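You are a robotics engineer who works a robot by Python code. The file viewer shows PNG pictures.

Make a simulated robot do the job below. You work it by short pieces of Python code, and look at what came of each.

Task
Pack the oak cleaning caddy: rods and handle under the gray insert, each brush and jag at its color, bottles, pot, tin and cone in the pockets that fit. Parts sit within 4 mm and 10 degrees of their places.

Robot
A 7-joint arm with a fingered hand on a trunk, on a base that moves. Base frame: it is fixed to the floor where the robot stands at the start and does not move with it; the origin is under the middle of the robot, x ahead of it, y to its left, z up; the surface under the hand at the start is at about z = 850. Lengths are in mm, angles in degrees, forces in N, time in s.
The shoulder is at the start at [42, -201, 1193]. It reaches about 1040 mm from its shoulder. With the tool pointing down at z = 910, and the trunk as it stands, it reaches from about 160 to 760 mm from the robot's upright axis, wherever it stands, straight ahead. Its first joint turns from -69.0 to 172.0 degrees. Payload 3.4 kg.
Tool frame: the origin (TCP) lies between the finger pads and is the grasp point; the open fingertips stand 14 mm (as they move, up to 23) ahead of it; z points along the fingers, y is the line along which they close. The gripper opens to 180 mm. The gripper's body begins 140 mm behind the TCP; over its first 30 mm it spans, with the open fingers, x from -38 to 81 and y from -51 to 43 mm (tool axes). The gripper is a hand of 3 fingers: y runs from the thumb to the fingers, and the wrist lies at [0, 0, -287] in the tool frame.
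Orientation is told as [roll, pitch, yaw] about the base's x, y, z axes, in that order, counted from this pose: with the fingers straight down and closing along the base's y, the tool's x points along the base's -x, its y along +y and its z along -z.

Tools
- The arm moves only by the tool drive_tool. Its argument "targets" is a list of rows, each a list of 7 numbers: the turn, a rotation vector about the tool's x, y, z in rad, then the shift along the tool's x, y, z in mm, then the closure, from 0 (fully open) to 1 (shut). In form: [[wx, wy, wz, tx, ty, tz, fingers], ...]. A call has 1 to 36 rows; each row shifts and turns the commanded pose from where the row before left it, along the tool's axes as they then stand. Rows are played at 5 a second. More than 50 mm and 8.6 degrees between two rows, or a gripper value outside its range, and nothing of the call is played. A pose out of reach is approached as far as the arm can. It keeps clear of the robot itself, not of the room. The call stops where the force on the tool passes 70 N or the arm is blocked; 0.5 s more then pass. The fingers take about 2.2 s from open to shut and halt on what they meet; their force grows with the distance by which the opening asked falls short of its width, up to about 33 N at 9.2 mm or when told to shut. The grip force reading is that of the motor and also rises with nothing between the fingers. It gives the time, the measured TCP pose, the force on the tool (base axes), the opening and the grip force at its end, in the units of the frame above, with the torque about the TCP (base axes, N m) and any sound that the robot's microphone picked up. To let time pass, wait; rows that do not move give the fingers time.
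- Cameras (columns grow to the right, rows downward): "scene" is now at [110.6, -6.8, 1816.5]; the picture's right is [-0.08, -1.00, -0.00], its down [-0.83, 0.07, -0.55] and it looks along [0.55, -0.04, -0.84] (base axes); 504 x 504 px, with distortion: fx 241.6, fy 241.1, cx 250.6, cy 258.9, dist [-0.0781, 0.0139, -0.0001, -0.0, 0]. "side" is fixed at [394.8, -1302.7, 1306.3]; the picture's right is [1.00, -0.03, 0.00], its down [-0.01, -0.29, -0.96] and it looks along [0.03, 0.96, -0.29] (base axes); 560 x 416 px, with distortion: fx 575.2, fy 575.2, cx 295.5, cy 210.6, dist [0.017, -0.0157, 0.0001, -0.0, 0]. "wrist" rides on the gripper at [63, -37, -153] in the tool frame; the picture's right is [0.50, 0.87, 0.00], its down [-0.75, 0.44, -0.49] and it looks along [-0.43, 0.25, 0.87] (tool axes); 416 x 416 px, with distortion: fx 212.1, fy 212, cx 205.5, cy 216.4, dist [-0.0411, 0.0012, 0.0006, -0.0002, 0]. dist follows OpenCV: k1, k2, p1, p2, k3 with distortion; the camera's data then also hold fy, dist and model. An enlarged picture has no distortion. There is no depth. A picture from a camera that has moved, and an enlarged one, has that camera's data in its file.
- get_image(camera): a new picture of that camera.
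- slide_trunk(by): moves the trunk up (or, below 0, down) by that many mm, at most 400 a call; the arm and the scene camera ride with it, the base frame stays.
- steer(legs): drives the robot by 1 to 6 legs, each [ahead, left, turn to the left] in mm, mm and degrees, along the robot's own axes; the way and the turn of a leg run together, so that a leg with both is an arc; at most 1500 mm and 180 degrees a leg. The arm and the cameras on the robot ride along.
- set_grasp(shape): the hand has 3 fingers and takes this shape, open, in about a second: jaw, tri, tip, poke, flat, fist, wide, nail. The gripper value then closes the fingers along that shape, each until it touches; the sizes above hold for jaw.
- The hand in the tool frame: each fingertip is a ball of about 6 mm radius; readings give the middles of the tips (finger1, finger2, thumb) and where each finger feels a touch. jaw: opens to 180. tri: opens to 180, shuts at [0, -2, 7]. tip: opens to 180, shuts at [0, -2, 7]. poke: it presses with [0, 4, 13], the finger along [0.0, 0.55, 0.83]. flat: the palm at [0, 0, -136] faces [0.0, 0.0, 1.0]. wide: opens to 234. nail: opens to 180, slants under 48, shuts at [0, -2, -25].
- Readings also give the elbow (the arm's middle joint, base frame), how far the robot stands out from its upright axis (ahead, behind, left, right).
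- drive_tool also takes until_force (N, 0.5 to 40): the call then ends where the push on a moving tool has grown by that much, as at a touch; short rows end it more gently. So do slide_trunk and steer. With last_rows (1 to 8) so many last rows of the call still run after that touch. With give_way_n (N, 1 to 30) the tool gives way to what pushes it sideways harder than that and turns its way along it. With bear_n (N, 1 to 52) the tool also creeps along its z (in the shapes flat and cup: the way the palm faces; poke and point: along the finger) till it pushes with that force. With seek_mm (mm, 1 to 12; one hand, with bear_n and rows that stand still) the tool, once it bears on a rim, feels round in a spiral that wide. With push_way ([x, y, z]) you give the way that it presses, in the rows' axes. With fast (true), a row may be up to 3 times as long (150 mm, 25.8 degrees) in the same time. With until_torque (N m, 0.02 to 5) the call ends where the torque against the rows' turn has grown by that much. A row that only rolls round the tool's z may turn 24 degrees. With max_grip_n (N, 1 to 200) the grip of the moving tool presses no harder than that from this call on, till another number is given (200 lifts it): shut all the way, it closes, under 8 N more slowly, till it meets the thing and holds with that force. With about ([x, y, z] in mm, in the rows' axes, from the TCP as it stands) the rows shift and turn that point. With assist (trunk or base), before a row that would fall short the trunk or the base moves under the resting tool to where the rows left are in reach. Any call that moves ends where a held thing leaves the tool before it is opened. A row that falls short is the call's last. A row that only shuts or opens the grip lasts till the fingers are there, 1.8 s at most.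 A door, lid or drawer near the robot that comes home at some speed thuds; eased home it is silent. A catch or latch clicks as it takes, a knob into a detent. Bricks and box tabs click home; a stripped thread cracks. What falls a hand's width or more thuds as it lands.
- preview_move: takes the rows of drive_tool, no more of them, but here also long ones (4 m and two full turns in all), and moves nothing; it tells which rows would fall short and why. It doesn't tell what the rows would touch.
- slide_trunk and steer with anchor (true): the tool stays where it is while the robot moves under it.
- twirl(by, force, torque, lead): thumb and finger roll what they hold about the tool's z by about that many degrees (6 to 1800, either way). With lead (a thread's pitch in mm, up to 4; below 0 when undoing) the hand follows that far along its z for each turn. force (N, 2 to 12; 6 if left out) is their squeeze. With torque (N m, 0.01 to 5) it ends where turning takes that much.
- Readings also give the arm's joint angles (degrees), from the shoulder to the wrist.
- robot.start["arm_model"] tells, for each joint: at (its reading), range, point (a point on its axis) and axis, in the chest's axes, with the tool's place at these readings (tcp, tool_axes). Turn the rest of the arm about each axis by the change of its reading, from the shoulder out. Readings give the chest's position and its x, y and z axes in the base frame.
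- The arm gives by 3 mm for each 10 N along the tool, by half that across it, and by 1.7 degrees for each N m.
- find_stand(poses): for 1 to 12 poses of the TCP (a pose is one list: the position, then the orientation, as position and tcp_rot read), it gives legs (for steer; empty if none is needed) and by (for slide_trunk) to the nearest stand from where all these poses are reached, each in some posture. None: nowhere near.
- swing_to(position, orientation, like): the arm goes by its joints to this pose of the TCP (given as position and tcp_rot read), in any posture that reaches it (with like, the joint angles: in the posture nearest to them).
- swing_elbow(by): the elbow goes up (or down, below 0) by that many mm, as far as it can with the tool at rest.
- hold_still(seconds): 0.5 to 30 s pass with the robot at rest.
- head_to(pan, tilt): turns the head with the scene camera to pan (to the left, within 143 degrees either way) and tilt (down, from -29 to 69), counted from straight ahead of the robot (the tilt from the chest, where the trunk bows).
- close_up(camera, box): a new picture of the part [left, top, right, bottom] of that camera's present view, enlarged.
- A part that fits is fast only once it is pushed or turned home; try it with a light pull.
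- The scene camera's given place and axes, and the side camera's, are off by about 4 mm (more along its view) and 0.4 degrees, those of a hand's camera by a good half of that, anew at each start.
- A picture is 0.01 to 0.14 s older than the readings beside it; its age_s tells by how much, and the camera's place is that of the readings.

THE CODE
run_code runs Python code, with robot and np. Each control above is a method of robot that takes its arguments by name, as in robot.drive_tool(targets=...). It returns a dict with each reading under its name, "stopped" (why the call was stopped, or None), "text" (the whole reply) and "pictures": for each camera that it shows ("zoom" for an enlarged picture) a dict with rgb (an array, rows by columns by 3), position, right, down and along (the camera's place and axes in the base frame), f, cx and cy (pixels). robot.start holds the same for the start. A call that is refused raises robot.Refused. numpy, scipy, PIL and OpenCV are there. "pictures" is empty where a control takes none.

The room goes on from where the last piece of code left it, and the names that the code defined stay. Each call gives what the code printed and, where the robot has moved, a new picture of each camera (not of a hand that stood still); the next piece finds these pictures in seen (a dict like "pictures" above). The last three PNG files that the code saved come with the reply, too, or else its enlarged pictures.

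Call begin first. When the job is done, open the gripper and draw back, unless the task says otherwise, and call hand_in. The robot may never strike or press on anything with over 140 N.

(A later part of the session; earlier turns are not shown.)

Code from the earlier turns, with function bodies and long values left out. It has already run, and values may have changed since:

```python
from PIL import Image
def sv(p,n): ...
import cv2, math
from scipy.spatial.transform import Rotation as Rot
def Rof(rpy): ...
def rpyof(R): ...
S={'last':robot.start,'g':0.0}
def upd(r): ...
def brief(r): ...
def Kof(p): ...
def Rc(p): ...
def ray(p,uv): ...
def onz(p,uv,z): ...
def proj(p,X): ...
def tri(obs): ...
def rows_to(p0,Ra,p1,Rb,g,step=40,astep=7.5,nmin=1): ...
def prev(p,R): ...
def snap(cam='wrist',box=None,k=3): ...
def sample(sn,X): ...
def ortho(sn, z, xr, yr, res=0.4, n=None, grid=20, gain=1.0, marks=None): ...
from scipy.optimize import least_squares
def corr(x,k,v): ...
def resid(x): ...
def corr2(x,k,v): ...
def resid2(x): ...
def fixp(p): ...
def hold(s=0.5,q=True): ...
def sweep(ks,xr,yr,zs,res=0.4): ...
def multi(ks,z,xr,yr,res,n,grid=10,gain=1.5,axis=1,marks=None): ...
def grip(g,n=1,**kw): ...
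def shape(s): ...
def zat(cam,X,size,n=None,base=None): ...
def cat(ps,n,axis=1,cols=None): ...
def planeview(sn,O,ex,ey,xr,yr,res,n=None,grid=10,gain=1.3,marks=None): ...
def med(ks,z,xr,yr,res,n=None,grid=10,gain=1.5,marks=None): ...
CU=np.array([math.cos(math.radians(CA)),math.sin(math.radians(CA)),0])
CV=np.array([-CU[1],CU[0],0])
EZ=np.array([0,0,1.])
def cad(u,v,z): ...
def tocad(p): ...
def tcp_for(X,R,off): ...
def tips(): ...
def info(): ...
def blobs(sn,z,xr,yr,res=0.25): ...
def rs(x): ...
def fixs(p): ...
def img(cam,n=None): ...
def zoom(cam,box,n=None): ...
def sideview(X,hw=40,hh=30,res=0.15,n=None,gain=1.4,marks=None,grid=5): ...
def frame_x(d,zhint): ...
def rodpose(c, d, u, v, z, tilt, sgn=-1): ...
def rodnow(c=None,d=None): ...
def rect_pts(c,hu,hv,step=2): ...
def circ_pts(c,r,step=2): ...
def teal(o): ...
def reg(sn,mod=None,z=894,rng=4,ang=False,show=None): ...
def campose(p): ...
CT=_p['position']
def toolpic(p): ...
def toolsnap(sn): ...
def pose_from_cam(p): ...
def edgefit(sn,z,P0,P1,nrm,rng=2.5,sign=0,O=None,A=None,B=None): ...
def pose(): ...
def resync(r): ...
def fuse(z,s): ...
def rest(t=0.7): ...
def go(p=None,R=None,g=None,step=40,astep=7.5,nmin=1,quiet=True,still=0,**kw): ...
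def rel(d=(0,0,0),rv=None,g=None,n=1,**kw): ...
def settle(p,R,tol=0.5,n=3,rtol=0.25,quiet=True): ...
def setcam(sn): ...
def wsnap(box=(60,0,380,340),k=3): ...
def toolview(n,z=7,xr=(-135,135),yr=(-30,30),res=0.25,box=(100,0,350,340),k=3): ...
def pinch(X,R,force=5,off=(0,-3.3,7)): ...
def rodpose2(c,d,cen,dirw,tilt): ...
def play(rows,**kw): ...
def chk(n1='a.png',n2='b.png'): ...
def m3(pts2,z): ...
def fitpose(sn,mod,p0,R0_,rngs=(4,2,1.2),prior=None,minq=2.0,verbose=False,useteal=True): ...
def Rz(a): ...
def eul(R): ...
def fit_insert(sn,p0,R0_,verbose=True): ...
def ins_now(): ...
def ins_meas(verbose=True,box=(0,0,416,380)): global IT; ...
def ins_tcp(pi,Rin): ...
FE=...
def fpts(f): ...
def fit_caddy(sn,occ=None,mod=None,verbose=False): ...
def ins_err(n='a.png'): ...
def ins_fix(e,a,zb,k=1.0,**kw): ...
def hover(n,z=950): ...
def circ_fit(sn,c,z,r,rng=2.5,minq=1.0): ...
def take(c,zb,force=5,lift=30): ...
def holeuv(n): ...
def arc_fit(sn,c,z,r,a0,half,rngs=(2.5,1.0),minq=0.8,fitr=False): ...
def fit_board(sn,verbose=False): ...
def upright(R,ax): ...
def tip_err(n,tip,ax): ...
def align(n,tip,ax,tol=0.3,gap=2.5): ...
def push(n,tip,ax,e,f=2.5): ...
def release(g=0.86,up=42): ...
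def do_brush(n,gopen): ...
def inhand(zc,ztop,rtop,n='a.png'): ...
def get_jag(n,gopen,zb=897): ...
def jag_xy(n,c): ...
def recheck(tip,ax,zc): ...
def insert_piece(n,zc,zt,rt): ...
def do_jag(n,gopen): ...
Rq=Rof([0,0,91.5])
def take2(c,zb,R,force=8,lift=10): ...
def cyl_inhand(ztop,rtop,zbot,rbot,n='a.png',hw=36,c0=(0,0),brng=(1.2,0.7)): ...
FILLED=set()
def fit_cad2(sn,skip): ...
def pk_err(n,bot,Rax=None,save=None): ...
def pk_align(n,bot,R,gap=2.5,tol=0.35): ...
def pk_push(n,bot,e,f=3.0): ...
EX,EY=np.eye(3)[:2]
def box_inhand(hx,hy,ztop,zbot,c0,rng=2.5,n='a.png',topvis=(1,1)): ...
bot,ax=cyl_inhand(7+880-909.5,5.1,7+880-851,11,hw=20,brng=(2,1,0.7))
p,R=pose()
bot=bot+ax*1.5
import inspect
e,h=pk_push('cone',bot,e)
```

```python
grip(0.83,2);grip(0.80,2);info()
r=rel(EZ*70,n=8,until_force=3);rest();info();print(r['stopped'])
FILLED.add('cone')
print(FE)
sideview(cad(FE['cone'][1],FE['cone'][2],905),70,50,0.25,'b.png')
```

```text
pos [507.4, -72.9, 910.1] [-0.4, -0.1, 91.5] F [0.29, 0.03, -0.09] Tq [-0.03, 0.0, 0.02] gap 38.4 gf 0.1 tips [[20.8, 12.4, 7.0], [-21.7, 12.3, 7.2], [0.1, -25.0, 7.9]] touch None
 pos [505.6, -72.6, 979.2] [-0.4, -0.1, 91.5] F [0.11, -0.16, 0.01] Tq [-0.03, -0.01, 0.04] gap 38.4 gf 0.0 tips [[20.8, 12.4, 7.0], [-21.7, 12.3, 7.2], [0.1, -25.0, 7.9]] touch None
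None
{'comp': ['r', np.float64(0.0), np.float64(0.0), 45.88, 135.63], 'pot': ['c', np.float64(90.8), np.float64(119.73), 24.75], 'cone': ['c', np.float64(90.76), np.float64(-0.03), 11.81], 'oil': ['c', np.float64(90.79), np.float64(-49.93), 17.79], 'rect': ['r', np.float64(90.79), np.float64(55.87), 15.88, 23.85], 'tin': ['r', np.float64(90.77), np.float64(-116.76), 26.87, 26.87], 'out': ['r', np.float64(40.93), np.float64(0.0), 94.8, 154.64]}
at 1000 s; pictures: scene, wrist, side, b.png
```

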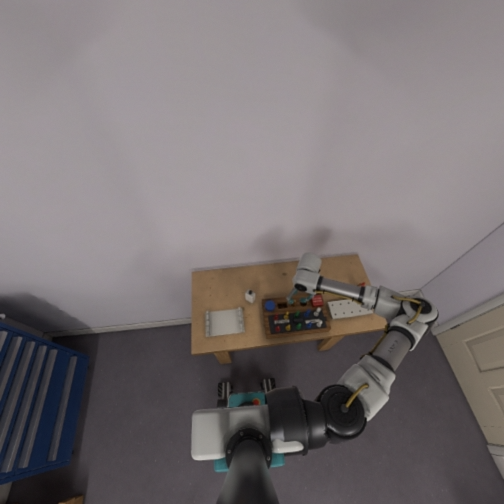

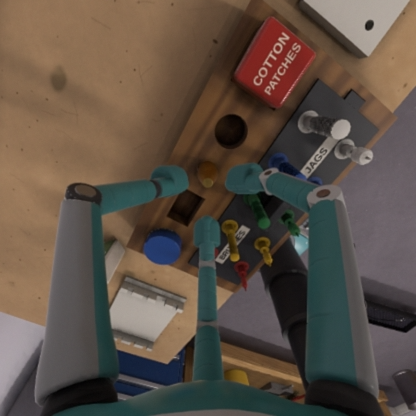

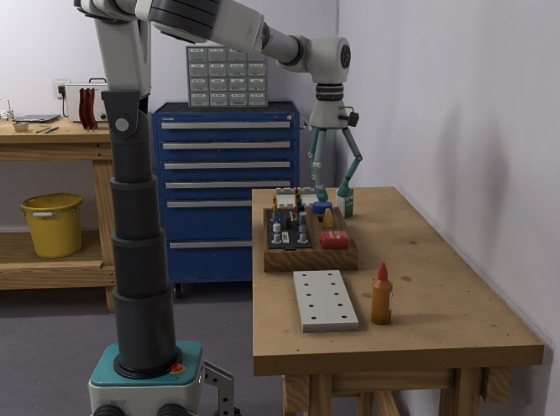

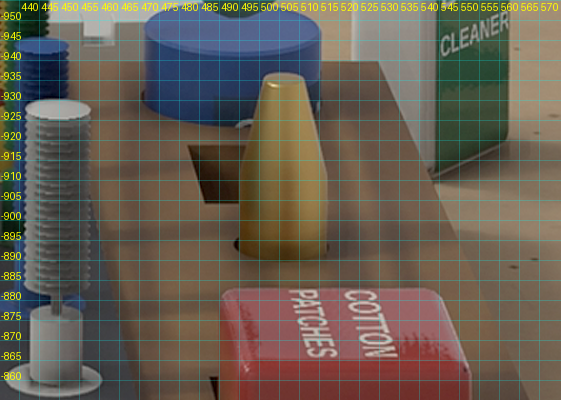

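```python
r=go([520,-72,1030],Rq,g=0.72,until_force=4);print(r['stopped'])
r=go([572,135,1030],Rq);rest();info()
s1=wsnap([110,90,300,280],4)
r=go([572,135,1030],[0,0,45]);rest();info()
s2=wsnap([110,90,300,280],4)
multi([s1,s2],928,[525,620],[88,183],0.2,'a.png',grid=10)
multi([s1,s2],849.5,[525,620],[88,183],0.2,'b.png',grid=10)
sideview(np.array([572,135,900.]),60,60,0.25,'c.png')
```

```text
None
 pos [574.3, 137.1, 1028.4] [0.2, 0.2, 91.6] F [-0.06, -0.25, 0.08] Tq [0.03, 0.01, -0.04] gap 51.9 gf 0.0 tips [[26.9, 16.6, 6.5], [-27.1, 15.5, 6.0], [-0.1, -31.9, 6.4]] touch None
 pos [570.4, 134.9, 1030.3] [0.4, 0.0, 44.6] F [-0.12, 0.05, 0.29] Tq [-0.05, 0.0, 0.01] gap 51.9 gf 0.0 tips [[26.9, 16.6, 6.5], [-27.1, 15.5, 6.0], [-0.1, -31.9, 6.4]] touch None
at 1007 s; pictures: scene, wrist, side, a.png, b.png, c.png
```

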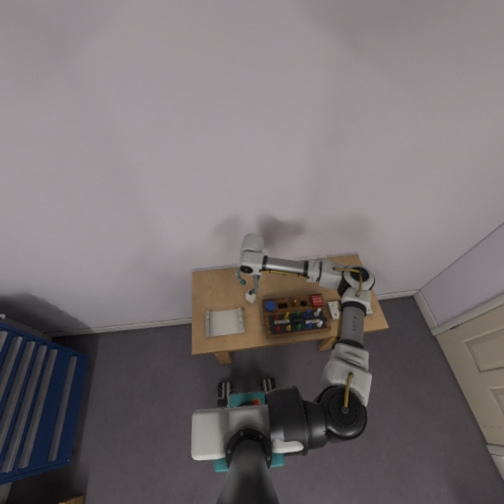

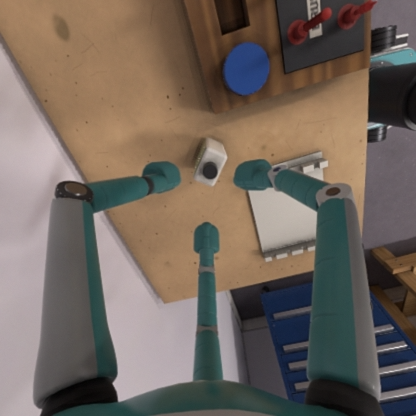

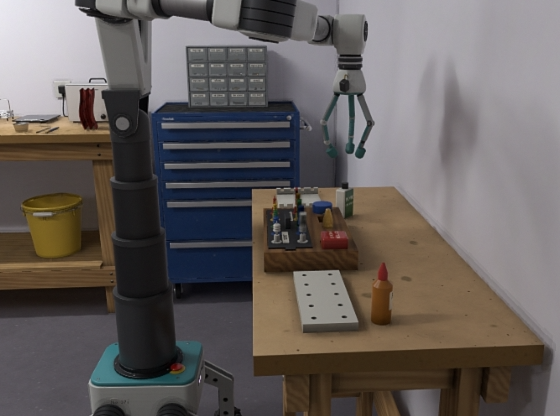

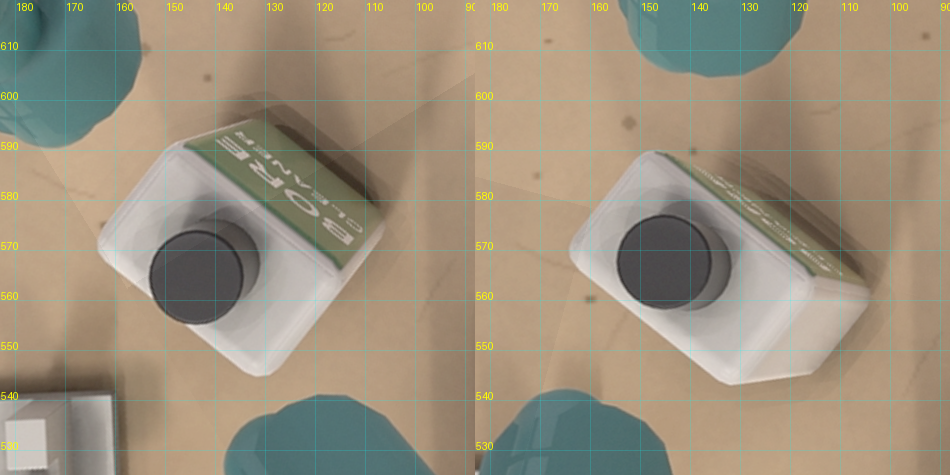

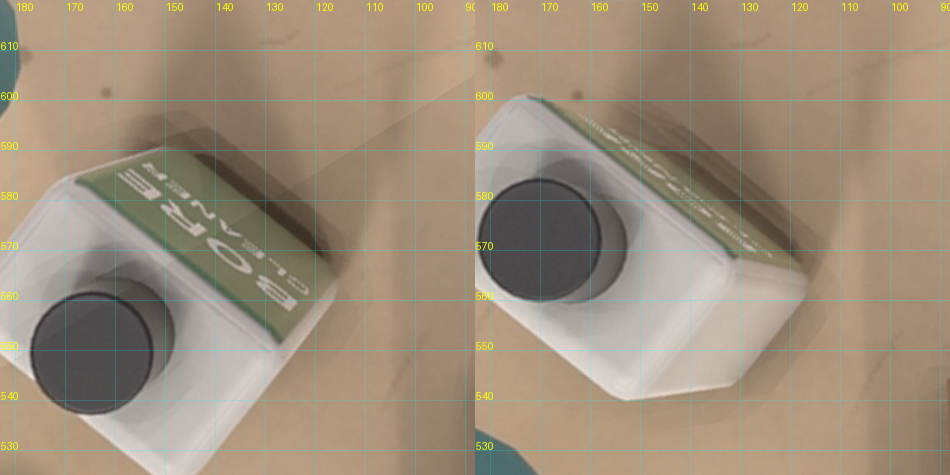

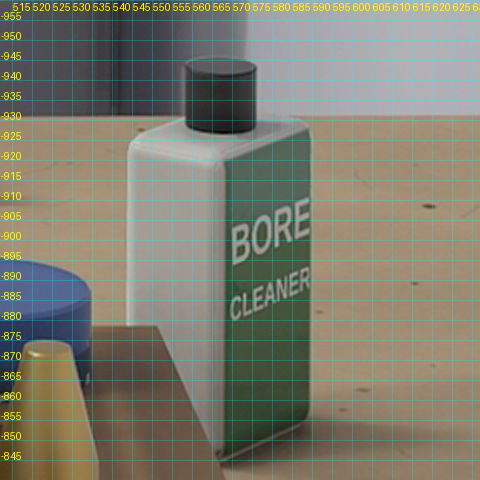

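```python
z=zat('scene',np.array([568,139,890.]),160)
Image.fromarray(z['rgb']).save('a.png')
for s in (s1,s2):
    print(circ_fit(s,(564.5,143.5) if s is s1 else (567.5,145),928,9.3))
print(S.keys())
```

```text
(array([564.6, 143.8, 928. ]), np.float64(9.470826648255189), 0.019658457174039433, 85)
(array([567.7, 145.2, 928. ]), np.float64(9.505220569285802), 0.02365274244318232, 86)
dict_keys(['last', 'g'])
at 1007 s; pictures: a.png
```

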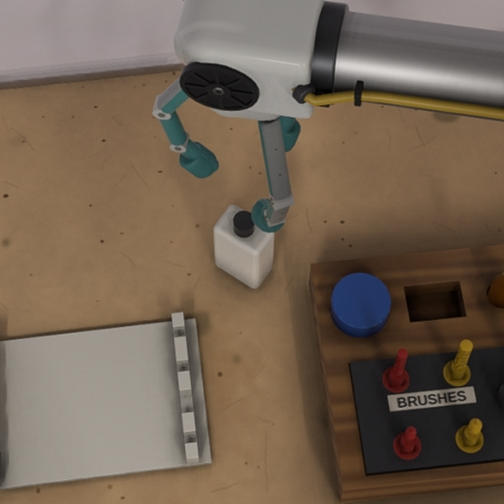

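```python
def onz(s,P,z):
    c=s['position'];P=np.array(P,float);return c+(P-c)*(z-c[2])/(P[2]-c[2])
for z in (941.5,943.5,945.5):
    print(z,[circ_fit(s,onz(s,P,z)[:2],z,9.0)[:2] for s,P in((s1,[564.6,143.8,928]),(s2,[567.7,145.2,928]))])
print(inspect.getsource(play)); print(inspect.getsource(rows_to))
def prev(p,R):
    p0,Ra=pose();R=np.array(R,float)
    if R.shape==(3,):R=Rof(R)
    rows=rows_to(p0,Ra,p,R,S['g'],60,10,1)
    return robot.preview_move(targets=rows)['text']
print(prev([568,139,1000],[0,0,141]))
print(prev([568,139,1000],[0,0,-129]))
print(S['last']['joints'] if 'joints' in S['last'] else S['last'].keys())
```

```text
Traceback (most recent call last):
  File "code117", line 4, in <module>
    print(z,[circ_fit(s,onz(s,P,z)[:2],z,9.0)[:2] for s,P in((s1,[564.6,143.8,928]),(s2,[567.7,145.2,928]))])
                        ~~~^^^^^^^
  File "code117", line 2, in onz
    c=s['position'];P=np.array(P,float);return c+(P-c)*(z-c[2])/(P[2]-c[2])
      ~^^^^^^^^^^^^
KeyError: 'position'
at 1007 s; pictures: none, as the robot has not moved
```

```python
print({k:(v if np.size(v)<10 else np.shape(v)) for k,v in s1.items()})
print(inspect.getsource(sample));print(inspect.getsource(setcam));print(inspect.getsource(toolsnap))
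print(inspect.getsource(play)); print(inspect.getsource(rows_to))
def prev(p,R):
    p0,Ra=pose();R=np.array(R,float)
    if R.shape==(3,):R=Rof(R)
    rows=rows_to(p0,Ra,p,R,S['g'],60,10,1)
    return robot.preview_move(targets=rows)['text']
print(prev([568,139,1000],[0,0,141]))
print(prev([568,139,1000],[0,0,-129]))
print(S['last'].keys())
```

```text
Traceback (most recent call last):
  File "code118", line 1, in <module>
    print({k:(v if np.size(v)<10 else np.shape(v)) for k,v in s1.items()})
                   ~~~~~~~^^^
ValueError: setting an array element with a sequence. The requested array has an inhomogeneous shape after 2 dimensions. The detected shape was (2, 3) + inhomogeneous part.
at 1007 s; pictures: none, as the robot has not moved
```

```python
print(s1.keys())
def prev(p,R):
    p0,Ra=pose();R=np.array(R,float)
    if R.shape==(3,):R=Rof(R)
    rows=rows_to(p0,Ra,p,R,S['g'],60,10,1)
    return robot.preview_move(targets=rows)['text']
print(prev([568,139,1000],[0,0,141]))
print(prev([568,139,1000],[0,0,-129]))
print(S['last'].keys())
```

```text
dict_keys(['base', 'tiles', 'pose'])
every row is in reach
fingertips at the last pose, as now bent (base frame): [[580.0, 108.0, 992.0], [538.0, 143.0, 992.0], [589.0, 163.0, 992.0]]
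every row is in reach
fingertips at the last pose, as now bent (base frame): [[598.0, 149.0, 992.0], [564.0, 107.0, 992.0], [544.0, 158.0, 992.0]]
dict_keys(['stopped', 'text', 't', 'position', 'tcp_rot', 'force', 'mean force', 'torque', 'finger_gap', 'grip_force', 'shape', 'fingertips', 'joint angles', 'elbow', 'trunk travel left (down, up)', 'robot x, y, heading', 'stands out', 'chest position', 'chest axes', 'head pan, tilt', 'pictures'])
at 1007 s; pictures: scene, wrist, side
```

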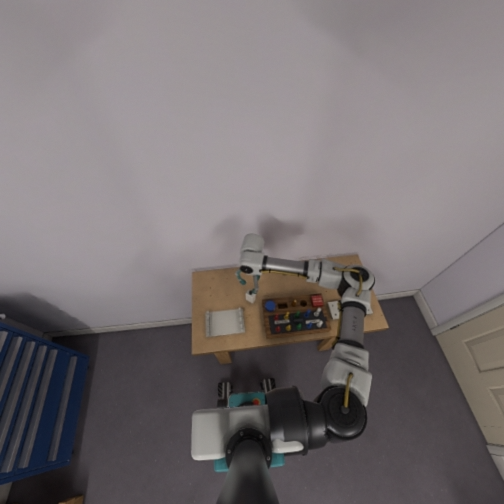

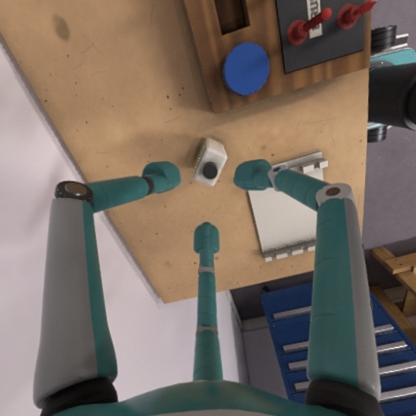

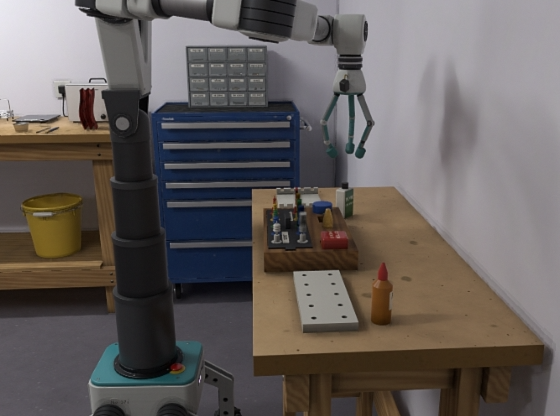

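```python
def onz(s,P,z):
    c=np.array(s['base']['position']);P=np.array(P,float);return c+(P-c)*(z-c[2])/(P[2]-c[2])
print(S['last']['joint angles'])
r=go([567.5,139.5,975],[0,0,141],g=0.72,step=20);rest();info();print(S['last']['joint angles'])
s3=wsnap([120,100,290,270],4)
for z in (941.5,943.5,945.5):
    print(z,[circ_fit(s,onz(s,P,z)[:2],z,9.0)[:2] for s,P in((s1,[564.6,143.8,928]),(s2,[567.7,145.2,928]),(s3,[568,140,943.5]))])
multi([s3],928,[525,620],[88,183],0.15,'a.png',grid=10)
multi([s3],943.5,[525,620],[88,183],0.15,'b.png',grid=10)
```

```text
[81.9, 30.5, -92.0, 103.8, 81.6, -85.7, -61.1]
 pos [567.3, 137.7, 973.9] [0.1, 0.3, 140.7] F [0.37, 0.14, 0.1] Tq [0.0, -0.02, 0.0] gap 51.9 gf 0.0 tips [[26.9, 16.6, 6.5], [-27.1, 15.5, 6.0], [-0.1, -31.9, 6.4]] touch None
[82.0, 28.9, -100.4, 101.9, 79.5, -77.9, -156.1]
941.5 [(array([567.2, 140.2, 941.5]), np.float64(8.970088720652663)), (array([566.9, 141. , 941.5]), np.float64(9.008364678460095)), (array([566.1, 139.7, 941.5]), np.float64(8.982411320581548))]
943.5 [(array([567.6, 139.7, 943.5]), np.float64(8.895429375731434)), (array([566.8, 140.3, 943.5]), np.float64(8.935440802527067)), (array([566.9, 139.6, 943.5]), np.float64(8.88760209705509))]
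945.5 [(array([568. , 139.2, 945.5]), np.float64(8.821526488247958)), (array([566.7, 139.7, 945.5]), np.float64(8.861705248881915)), (array([567.7, 139.5, 945.5]), np.float64(8.791312955350898))]
at 1011 s; pictures: scene, wrist, side, a.png, b.png
```

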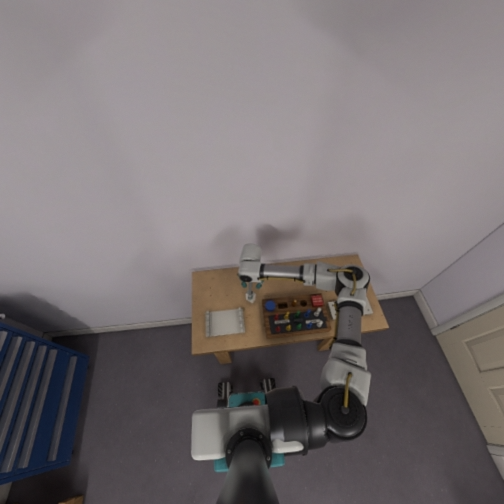

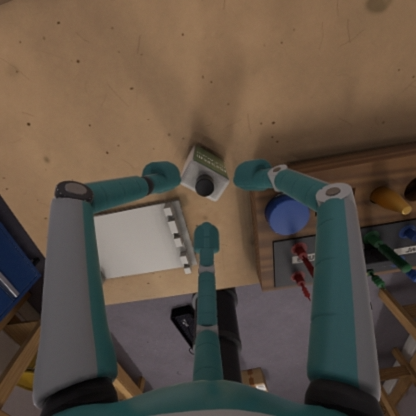

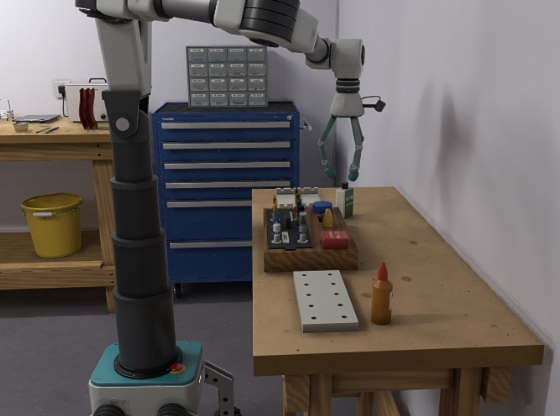

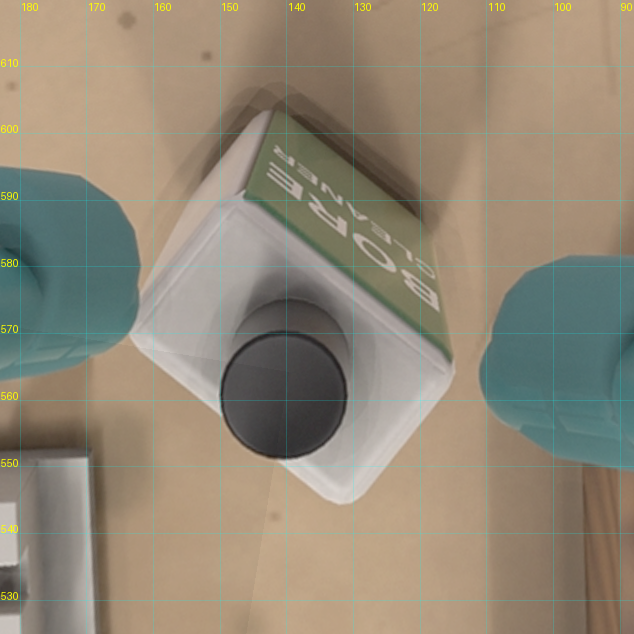

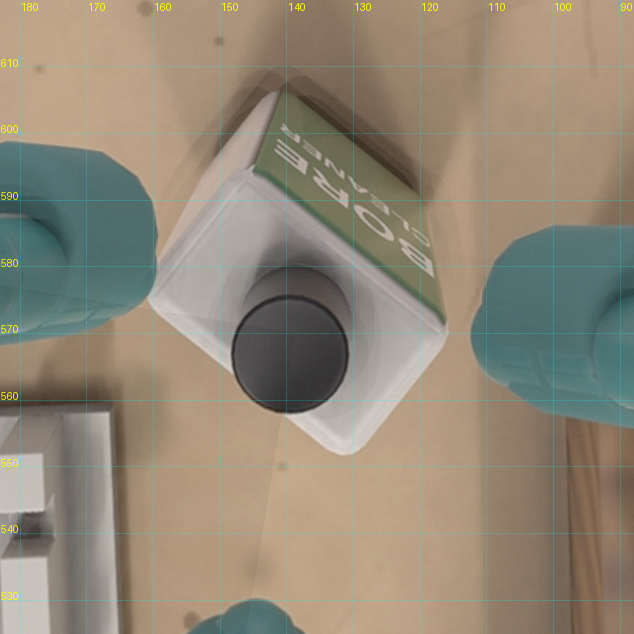

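```python
Rb=Rof([0,0,141.3])
grip(0.78,2)
go([567.2,139.7,962],Rb,step=8);rest()
take2((567.2,139.7),937.0,Rb,force=12,lift=10)
sn=toolsnap(wsnap([125,100,285,260],4))
cat([planeview(sn,[0,0,z],[1,0,0],[0,1,0],[-40,40],[-40,40],0.16,grid=5,gain=1.6) for z in(17,94.5)],'a.png')
sideview(np.array([567,139.7,910.]),60,65,0.25,'c.png')
```

```text
pos [566.6, 138.7, 944.0] [-0.1, 0.2, 141.1] F [0.26, 0.14, -0.17] Tq [0.0, 0.0, 0.02] gap 14.4 gf 8.4 tips [[11.3, 6.3, 6.9], [-11.6, 6.4, 7.1], [0.2, -13.4, 6.1]] touch [[8.1, 4.5, 7.1], [-6.3, 5.4, 7.1], [-1.5, -8.8, 7.2]]
 pos [567.1, 139.3, 952.3] [-0.1, 0.2, 141.1] F [-0.21, 0.17, -0.82] Tq [0.01, -0.01, 0.06] gap 14.5 gf 12.5 tips [[10.7, 7.2, 7.4], [-11.6, 6.4, 7.1], [0.1, -11.7, 6.4]] touch [[7.8, 2.9, 6.9], [-7.3, 4.5, 7.2], [-1.2, -9.3, 7.2]]
at 1023 s; pictures: scene, wrist, side, a.png, c.png
```

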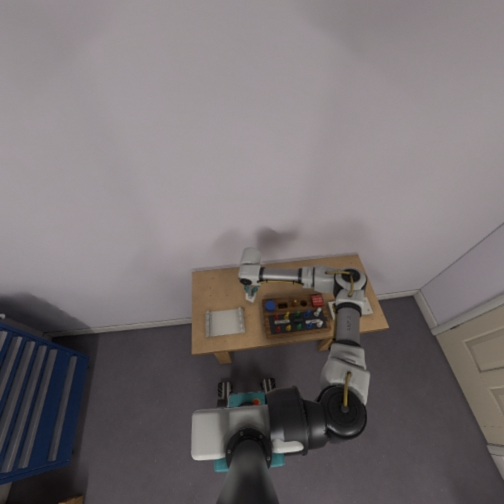

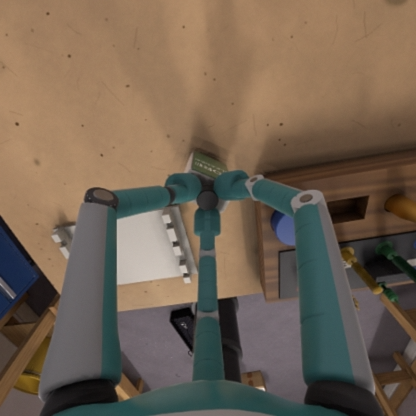

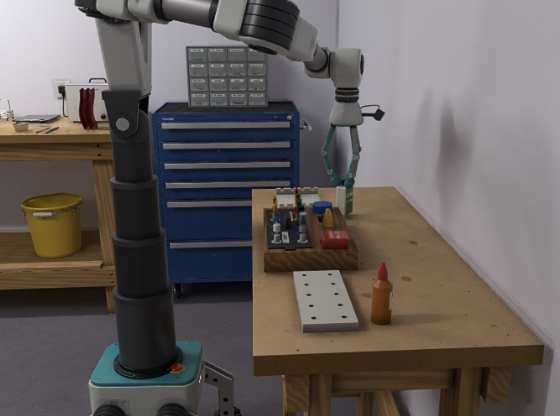

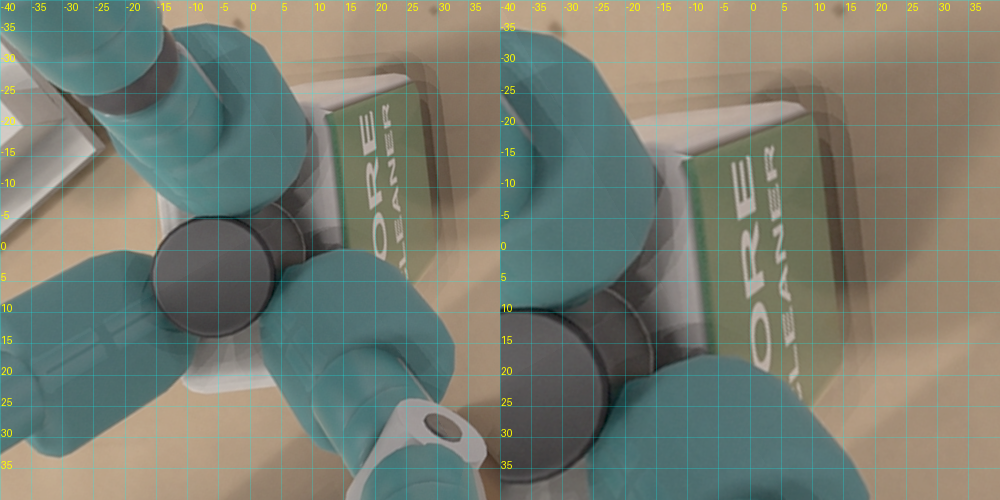

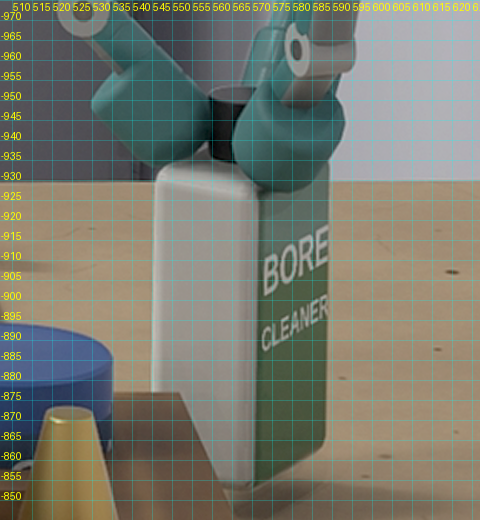

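```python
go([567.2,139.7,1040],Rb,step=12);rest();info()
SV=[]
for yw in (95,5):
    go([567.2,139.7,1040],[0,0,yw],astep=5);p,R=rest();info()
    X=p-EZ*50
    z=zat('side',X,125);SV.append((z,p,R))
cat([planeview(z,[0,p[1],0],[1,0,0],-EZ,[p[0]-45,p[0]+45],[-p[2]-10,-p[2]+110],0.2,grid=5,gain=1.4) for z,p,R in SV],'c.png')
sn=toolsnap(wsnap([125,100,285,260],4))
cat([planeview(sn,[0,0,z],[1,0,0],[0,1,0],[-40,40],[-40,40],0.16,grid=5,gain=1.6) for z in(17,94.5)],'a.png')
```

```text
pos [566.9, 140.8, 1039.5] [-0.1, 0.2, 141.1] F [-0.17, 0.02, -0.46] Tq [0.0, -0.01, 0.01] gap 14.5 gf 12.0 tips [[10.7, 7.2, 7.4], [-11.6, 6.4, 7.1], [0.1, -11.7, 6.4]] touch [[8.5, 3.7, 6.7], [-7.2, 5.1, 6.6], [-1.1, -9.1, 6.9]]
 pos [566.7, 139.6, 1041.1] [0.1, -0.1, 95.6] F [-0.06, -0.04, -0.93] Tq [0.0, 0.01, 0.03] gap 14.5 gf 12.3 tips [[11.4, 6.0, 6.8], [-11.0, 6.5, 7.4], [0.1, -11.7, 6.4]] touch [[7.5, 4.1, 6.3], [-7.3, 5.7, 7.4], [-1.0, -8.8, 5.9]]
 pos [568.7, 139.4, 1039.3] [-0.2, 0.1, 4.8] F [-0.03, 0.19, -0.96] Tq [0.0, -0.03, -0.04] gap 14.5 gf 12.1 tips [[11.4, 6.0, 6.8], [-11.0, 6.5, 7.4], [0.1, -11.7, 6.4]] touch [[7.6, 4.2, 7.1], [-6.9, 5.0, 6.5], [-0.6, -9.1, 7.1]]
at 1034 s; pictures: scene, wrist, side, c.png, a.png
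```

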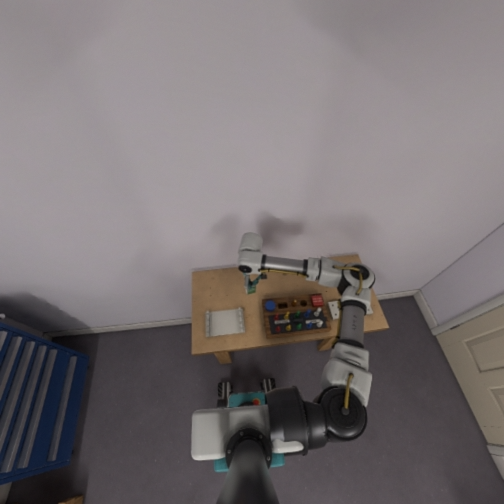

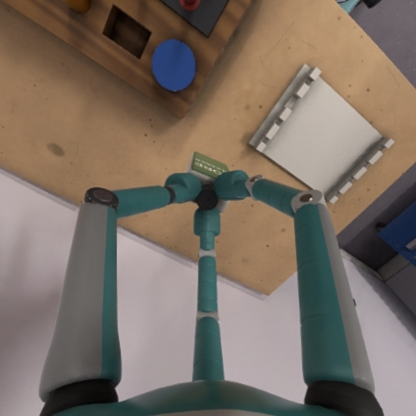

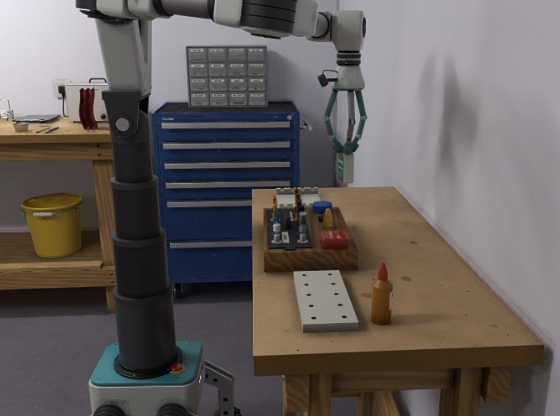

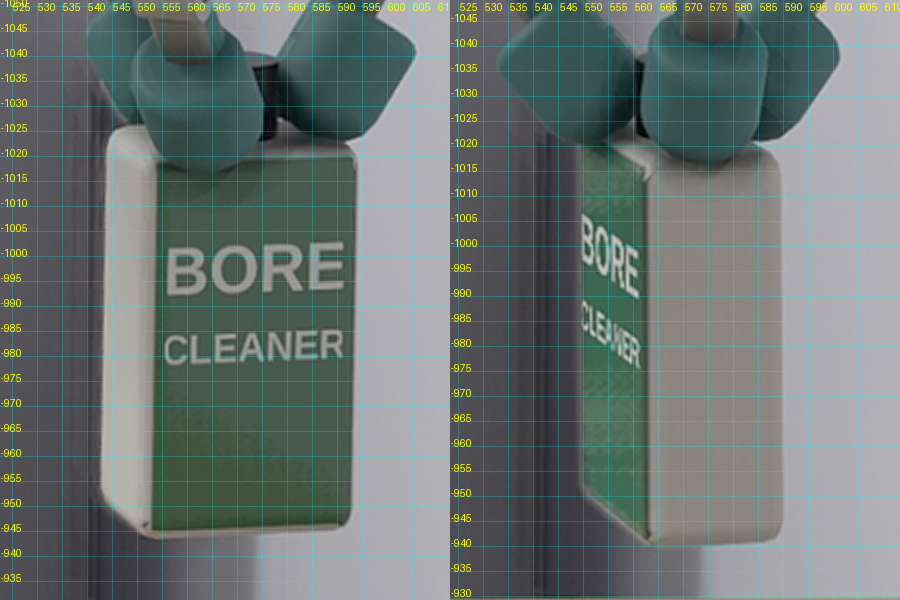

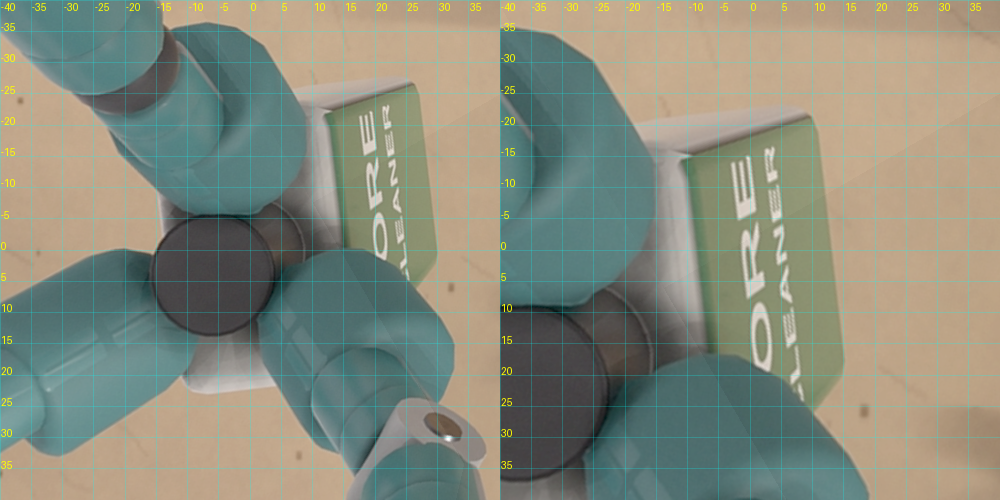

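```python
cB=circ_fit(s3,(567,139.6),943.8,8.9)[0];print(cB)
def lab(sn,O,R,res=0.2,yr=(-25,25),zr=(-3,82),x=15.15):
    ys=np.arange(*yr,res);zs=np.arange(zr[1],zr[0],-res)
    X=O+R[:,0]*x+ys[None,:,None]*R[:,1]+zs[:,None,None]*R[:,2]
    return sample(sn,X)
# yaw on the table from the far top edge
def yaw_tab(a):
    Rr=Rz(a) if np.shape(Rz(a))==(3,3) else None
    A=Rr[:,0];B=Rr[:,1];O=np.array([cB[0],cB[1],0])
    o=[edgefit(s3,926,(15,y0),(15,y0+10),(1,0),rng=2,O=O,A=A,B=B)[0] for y0 in(-18,8)]
    o2=[edgefit(s3,851.5,(15,y0),(15,y0+10),(1,0),rng=2,O=O,A=A,B=B)[0] for y0 in(-18,8)]
    o3=[edgefit(s3,928,(-15,y0),(-15,y0+7),(-1,0),rng=2,O=O,A=A,B=B)[0] for y0 in(-18,11)]
    return o,o2,o3
print(yaw_tab(-39))
Rt=Rz(-39);Ot=np.array([cB[0],cB[1],849.5])
T0=lab(s3,Ot,Rt)
Rh=Rz(-7.2)@np.diag([1,-1,-1.]);Oh=np.array([-1.5,0.8,94.5])
T1=lab(sn,Oh,Rh)
Image.fromarray(np.concatenate([T0,T1],1)).resize((1000,850)).save('a.png')
print(arc_fit(sn,(0,0),0.2,8.9,149,170,rngs=(2,1)))
```

```text
[567.  139.6 943.8]
([-1.1399005618401008, -1.2875885665680402], [-1.1315889198265947, -1.2941256531855536], [-1.3489706817268223, -1.1657718705780942])
(array([ 0.6, -0.2,  0.2]), 0.06008139749478392, 38)
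at 1034 s; pictures: a.png
```

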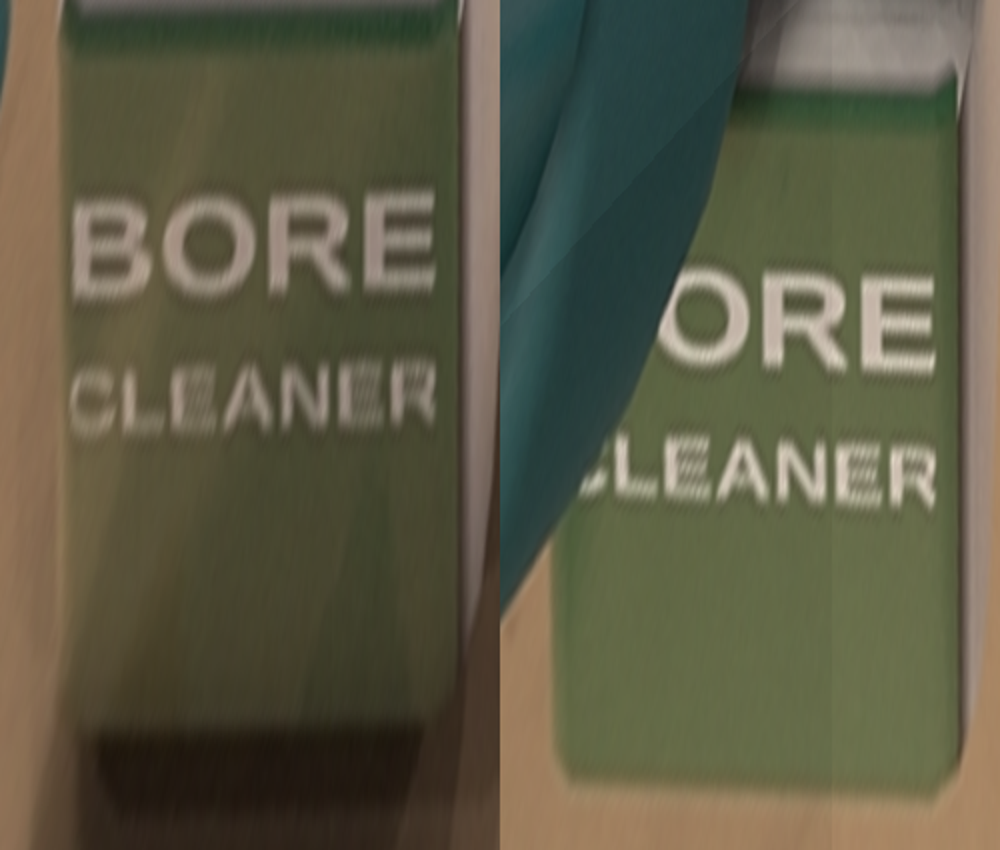

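```python
Rt=Rz(-38.7)
def txt(sn,O,R,s):
    im=lab(sn,O,R,0.25,(-8,20),(30,66),14.4).astype(float);g=im.min(2)
    g=cv2.GaussianBlur(g,(0,0),s)-cv2.GaussianBlur(g,(0,0),s*4+4);return g/g.std()
top=np.array([0.6,-0.2,0.2])
def pose_h(x):
    R=Rot.from_euler('xyz',[x[0],x[1],x[2]],degrees=True).as_matrix()@np.diag([1,-1,-1.])
    t=top+(top-CT)/(top-CT)[2]*x[3]
    return t-R[:,2]*(943.8-849.5),R
x=np.array([-0.6,-1.5,-7.2,0.])
from scipy.optimize import minimize
for s in (5,2.5,1.2):
    ref=txt(s3,Ot,Rt,s)
    so=least_squares(lambda x:np.r_[(txt(sn,*pose_h(x),s)-ref)[:,20:].ravel()*0.1,x[3]*2],x,diff_step=None,x_scale=1,jac=lambda x:np.stack([(np.r_[(txt(sn,*pose_h(x+d),s)-txt(sn,*pose_h(x-d),s))[:,20:].ravel()*0.1,d[3]*4])/0.2 for d in np.eye(4)*0.1],1))
    x=so.x;print(s,np.round(x,2),round(so.cost,1),pose_h(x)[0])
Oh,Rh=pose_h(x)
Image.fromarray(np.concatenate([lab(s3,Ot,Rt,x=14.4),lab(sn,Oh,Rh,x=14.4)],1)).resize((1000,850)).save('a.png')
def slope(z,p,xe,zs=(-30,-80)):
    return [edgefit(z,0,(xe,p[2]+a-5),(xe,p[2]+a+5),(1,0),rng=2,O=np.array([0,p[1],0]),A=EX,B=EZ)[0] for a in zs]
for (z,p,R),xs in zip(SV,[(543.3,553,593),(563.3,588.7)]):
    print(rpyof(R),[np.round(np.degrees(np.diff(slope(z,p,xe))/50),2) for xe in xs])
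```

```text
5 [ 0.  -0.6 -6.5  0. ] 0.9 [-0.4 -0.1 94.5]
2.5 [ 0.1 -0.6 -6.5 -0. ] 1.0 [-0.4 -0.2 94.5]
1.2 [ 0.1 -0.6 -6.5 -0. ] 1.5 [-0.4 -0.2 94.5]
[ 0.2 -0.3 95.7] [array([-0.9]), array([-1.]), array([-1.])]
[-0.2 -0.   4.7] [array([0.3]), array([0.3])]
at 1034 s; pictures: a.png
```

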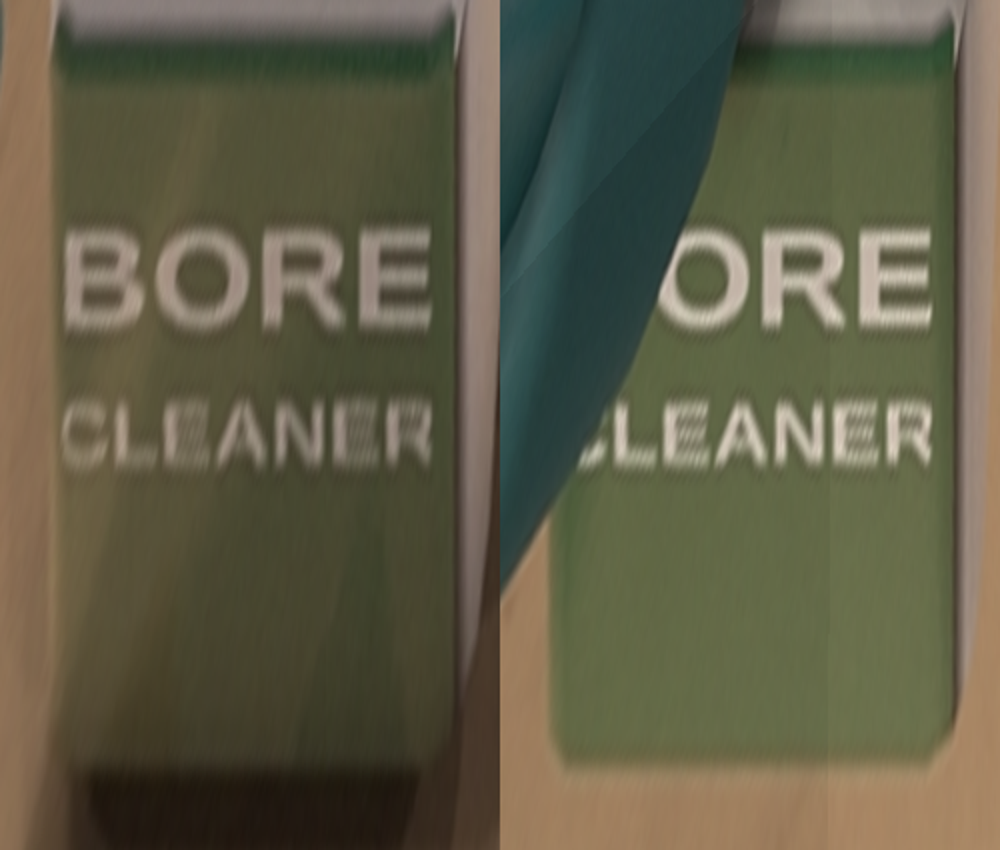

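```python
bot=np.array([-0.4,0.0,94.5])
Rk=Rz(181.545)@Rh.T;print(rpyof(Rk))
h=cad(FE['rect'][1]-0.5,FE['rect'][2]-0.8,894)
go([555,-10,1045],Rk,step=25)
go(h+EZ*55-Rk@bot,Rk,step=15,until_force=3)
go(h+EZ*12-Rk@bot,Rk,step=8,until_force=2.5);rest();info()
e,h,Rcd=pk_err('rect',bot,save='c.png')
sideview(h+EZ*20,45,40,0.2,'b.png',marks=[h+CU*15.9-CV*23.85,h-CU*15.9-CV*23.85])
```

```text
[ 0.   0.6 -5. ]
 pos [503.7, -14.3, 1000.4] [0.1, 0.7, -5.0] F [-0.06, 0.14, -1.05] Tq [0.01, 0.02, -0.03] gap 13.7 gf 12.3 tips [[11.4, 6.0, 6.8], [-11.3, 6.7, 6.6], [-0.3, -11.7, 6.6]] touch [[8.1, 3.6, 6.2], [-7.0, 4.3, 7.0], [-0.3, -8.8, 6.9]]
 err [-0.54  0.38 11.57] caddy [ -0.17  -0.46 894.53] [0.01 0.15 1.59] n 478 0.039
at 1042 s; pictures: scene, wrist, side, c.png, b.png
```

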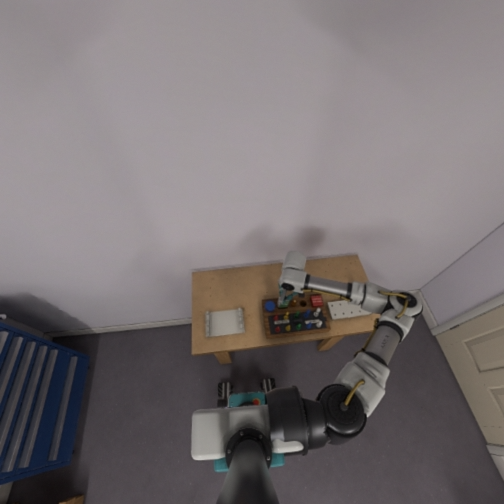

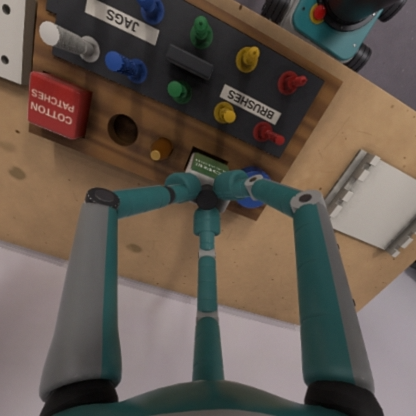

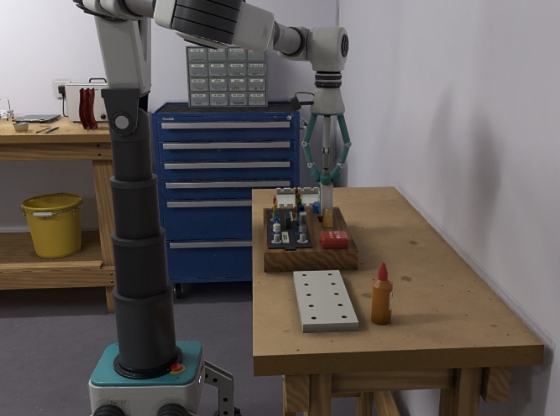

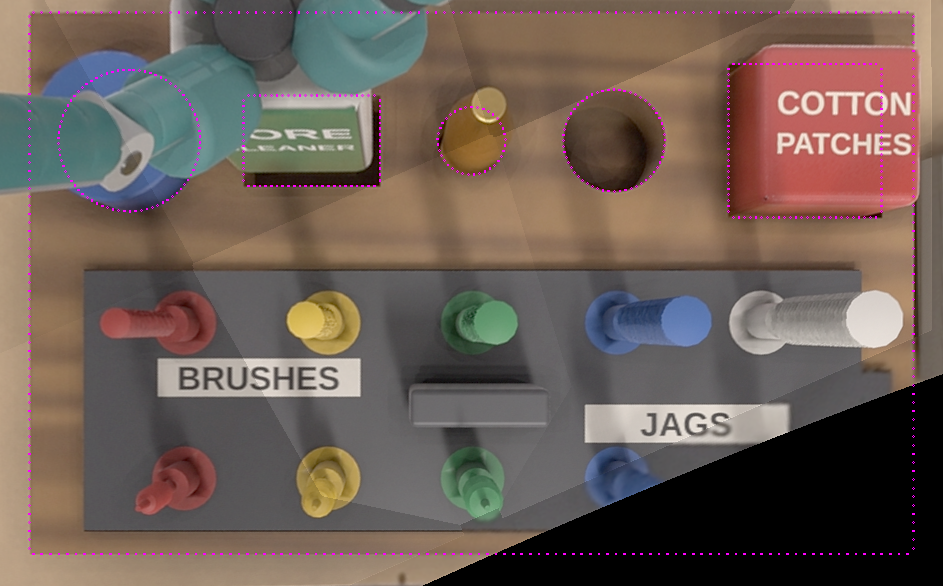

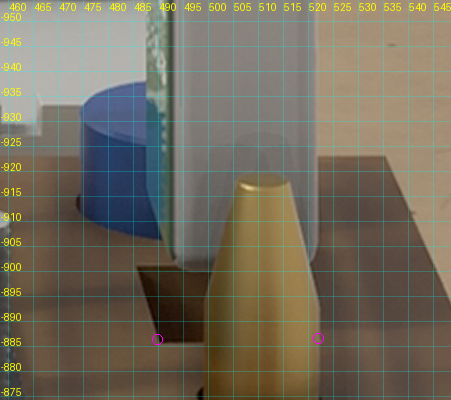

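```python
e,h=pk_align('rect',bot,Rk,gap=2.0)
info()
sn2=wsnap([130,110,280,260],4)
p,R=pose();zb=(p+R@bot)[2]
ims=[planeview(sn2,[h[0],h[1],z],-CV,-CU,[-35,35],[-25,25],0.12,gain=1.8,grid=5) for z in(h[2],zb+1)]
cat(ims,'a.png')
sideview(h+EZ*10,35,25,0.15,'b.png',marks=[h+CU*15.9-CV*23.85,h-CU*15.9-CV*23.85])
```

```text
err [-0.9  -0.97  2.74] caddy [ -0.36  -0.6  894.33] [0.06 0.1  1.53] n 481 0.033
 err [-0.64  0.04  2.13] caddy [ -0.17  -1.38 893.93] [0.14 0.12 1.68] n 489 0.029
 err [ 0.59 -0.13  1.58] caddy [ -0.58  -1.01 894.18] [0.1  0.06 1.62] n 490 0.032
 err [-0.14 -0.22  1.96] caddy [ -0.41  -1.03 893.91] [0.1  0.12 1.67] n 490 0.033
 pos [503.5, -16.2, 989.8] [0.1, 0.7, -5.0] F [-0.21, -0.18, -1.01] Tq [0.03, -0.01, 0.0] gap 14.4 gf 11.5 tips [[10.9, 6.3, 7.2], [-11.3, 6.7, 6.6], [0.1, -11.4, 7.3]] touch [[8.2, 3.8, 6.9], [-8.4, 4.8, 6.8], [-0.3, -9.2, 6.5]]
at 1048 s; pictures: scene, wrist, side, c.png, a.png, b.png
```

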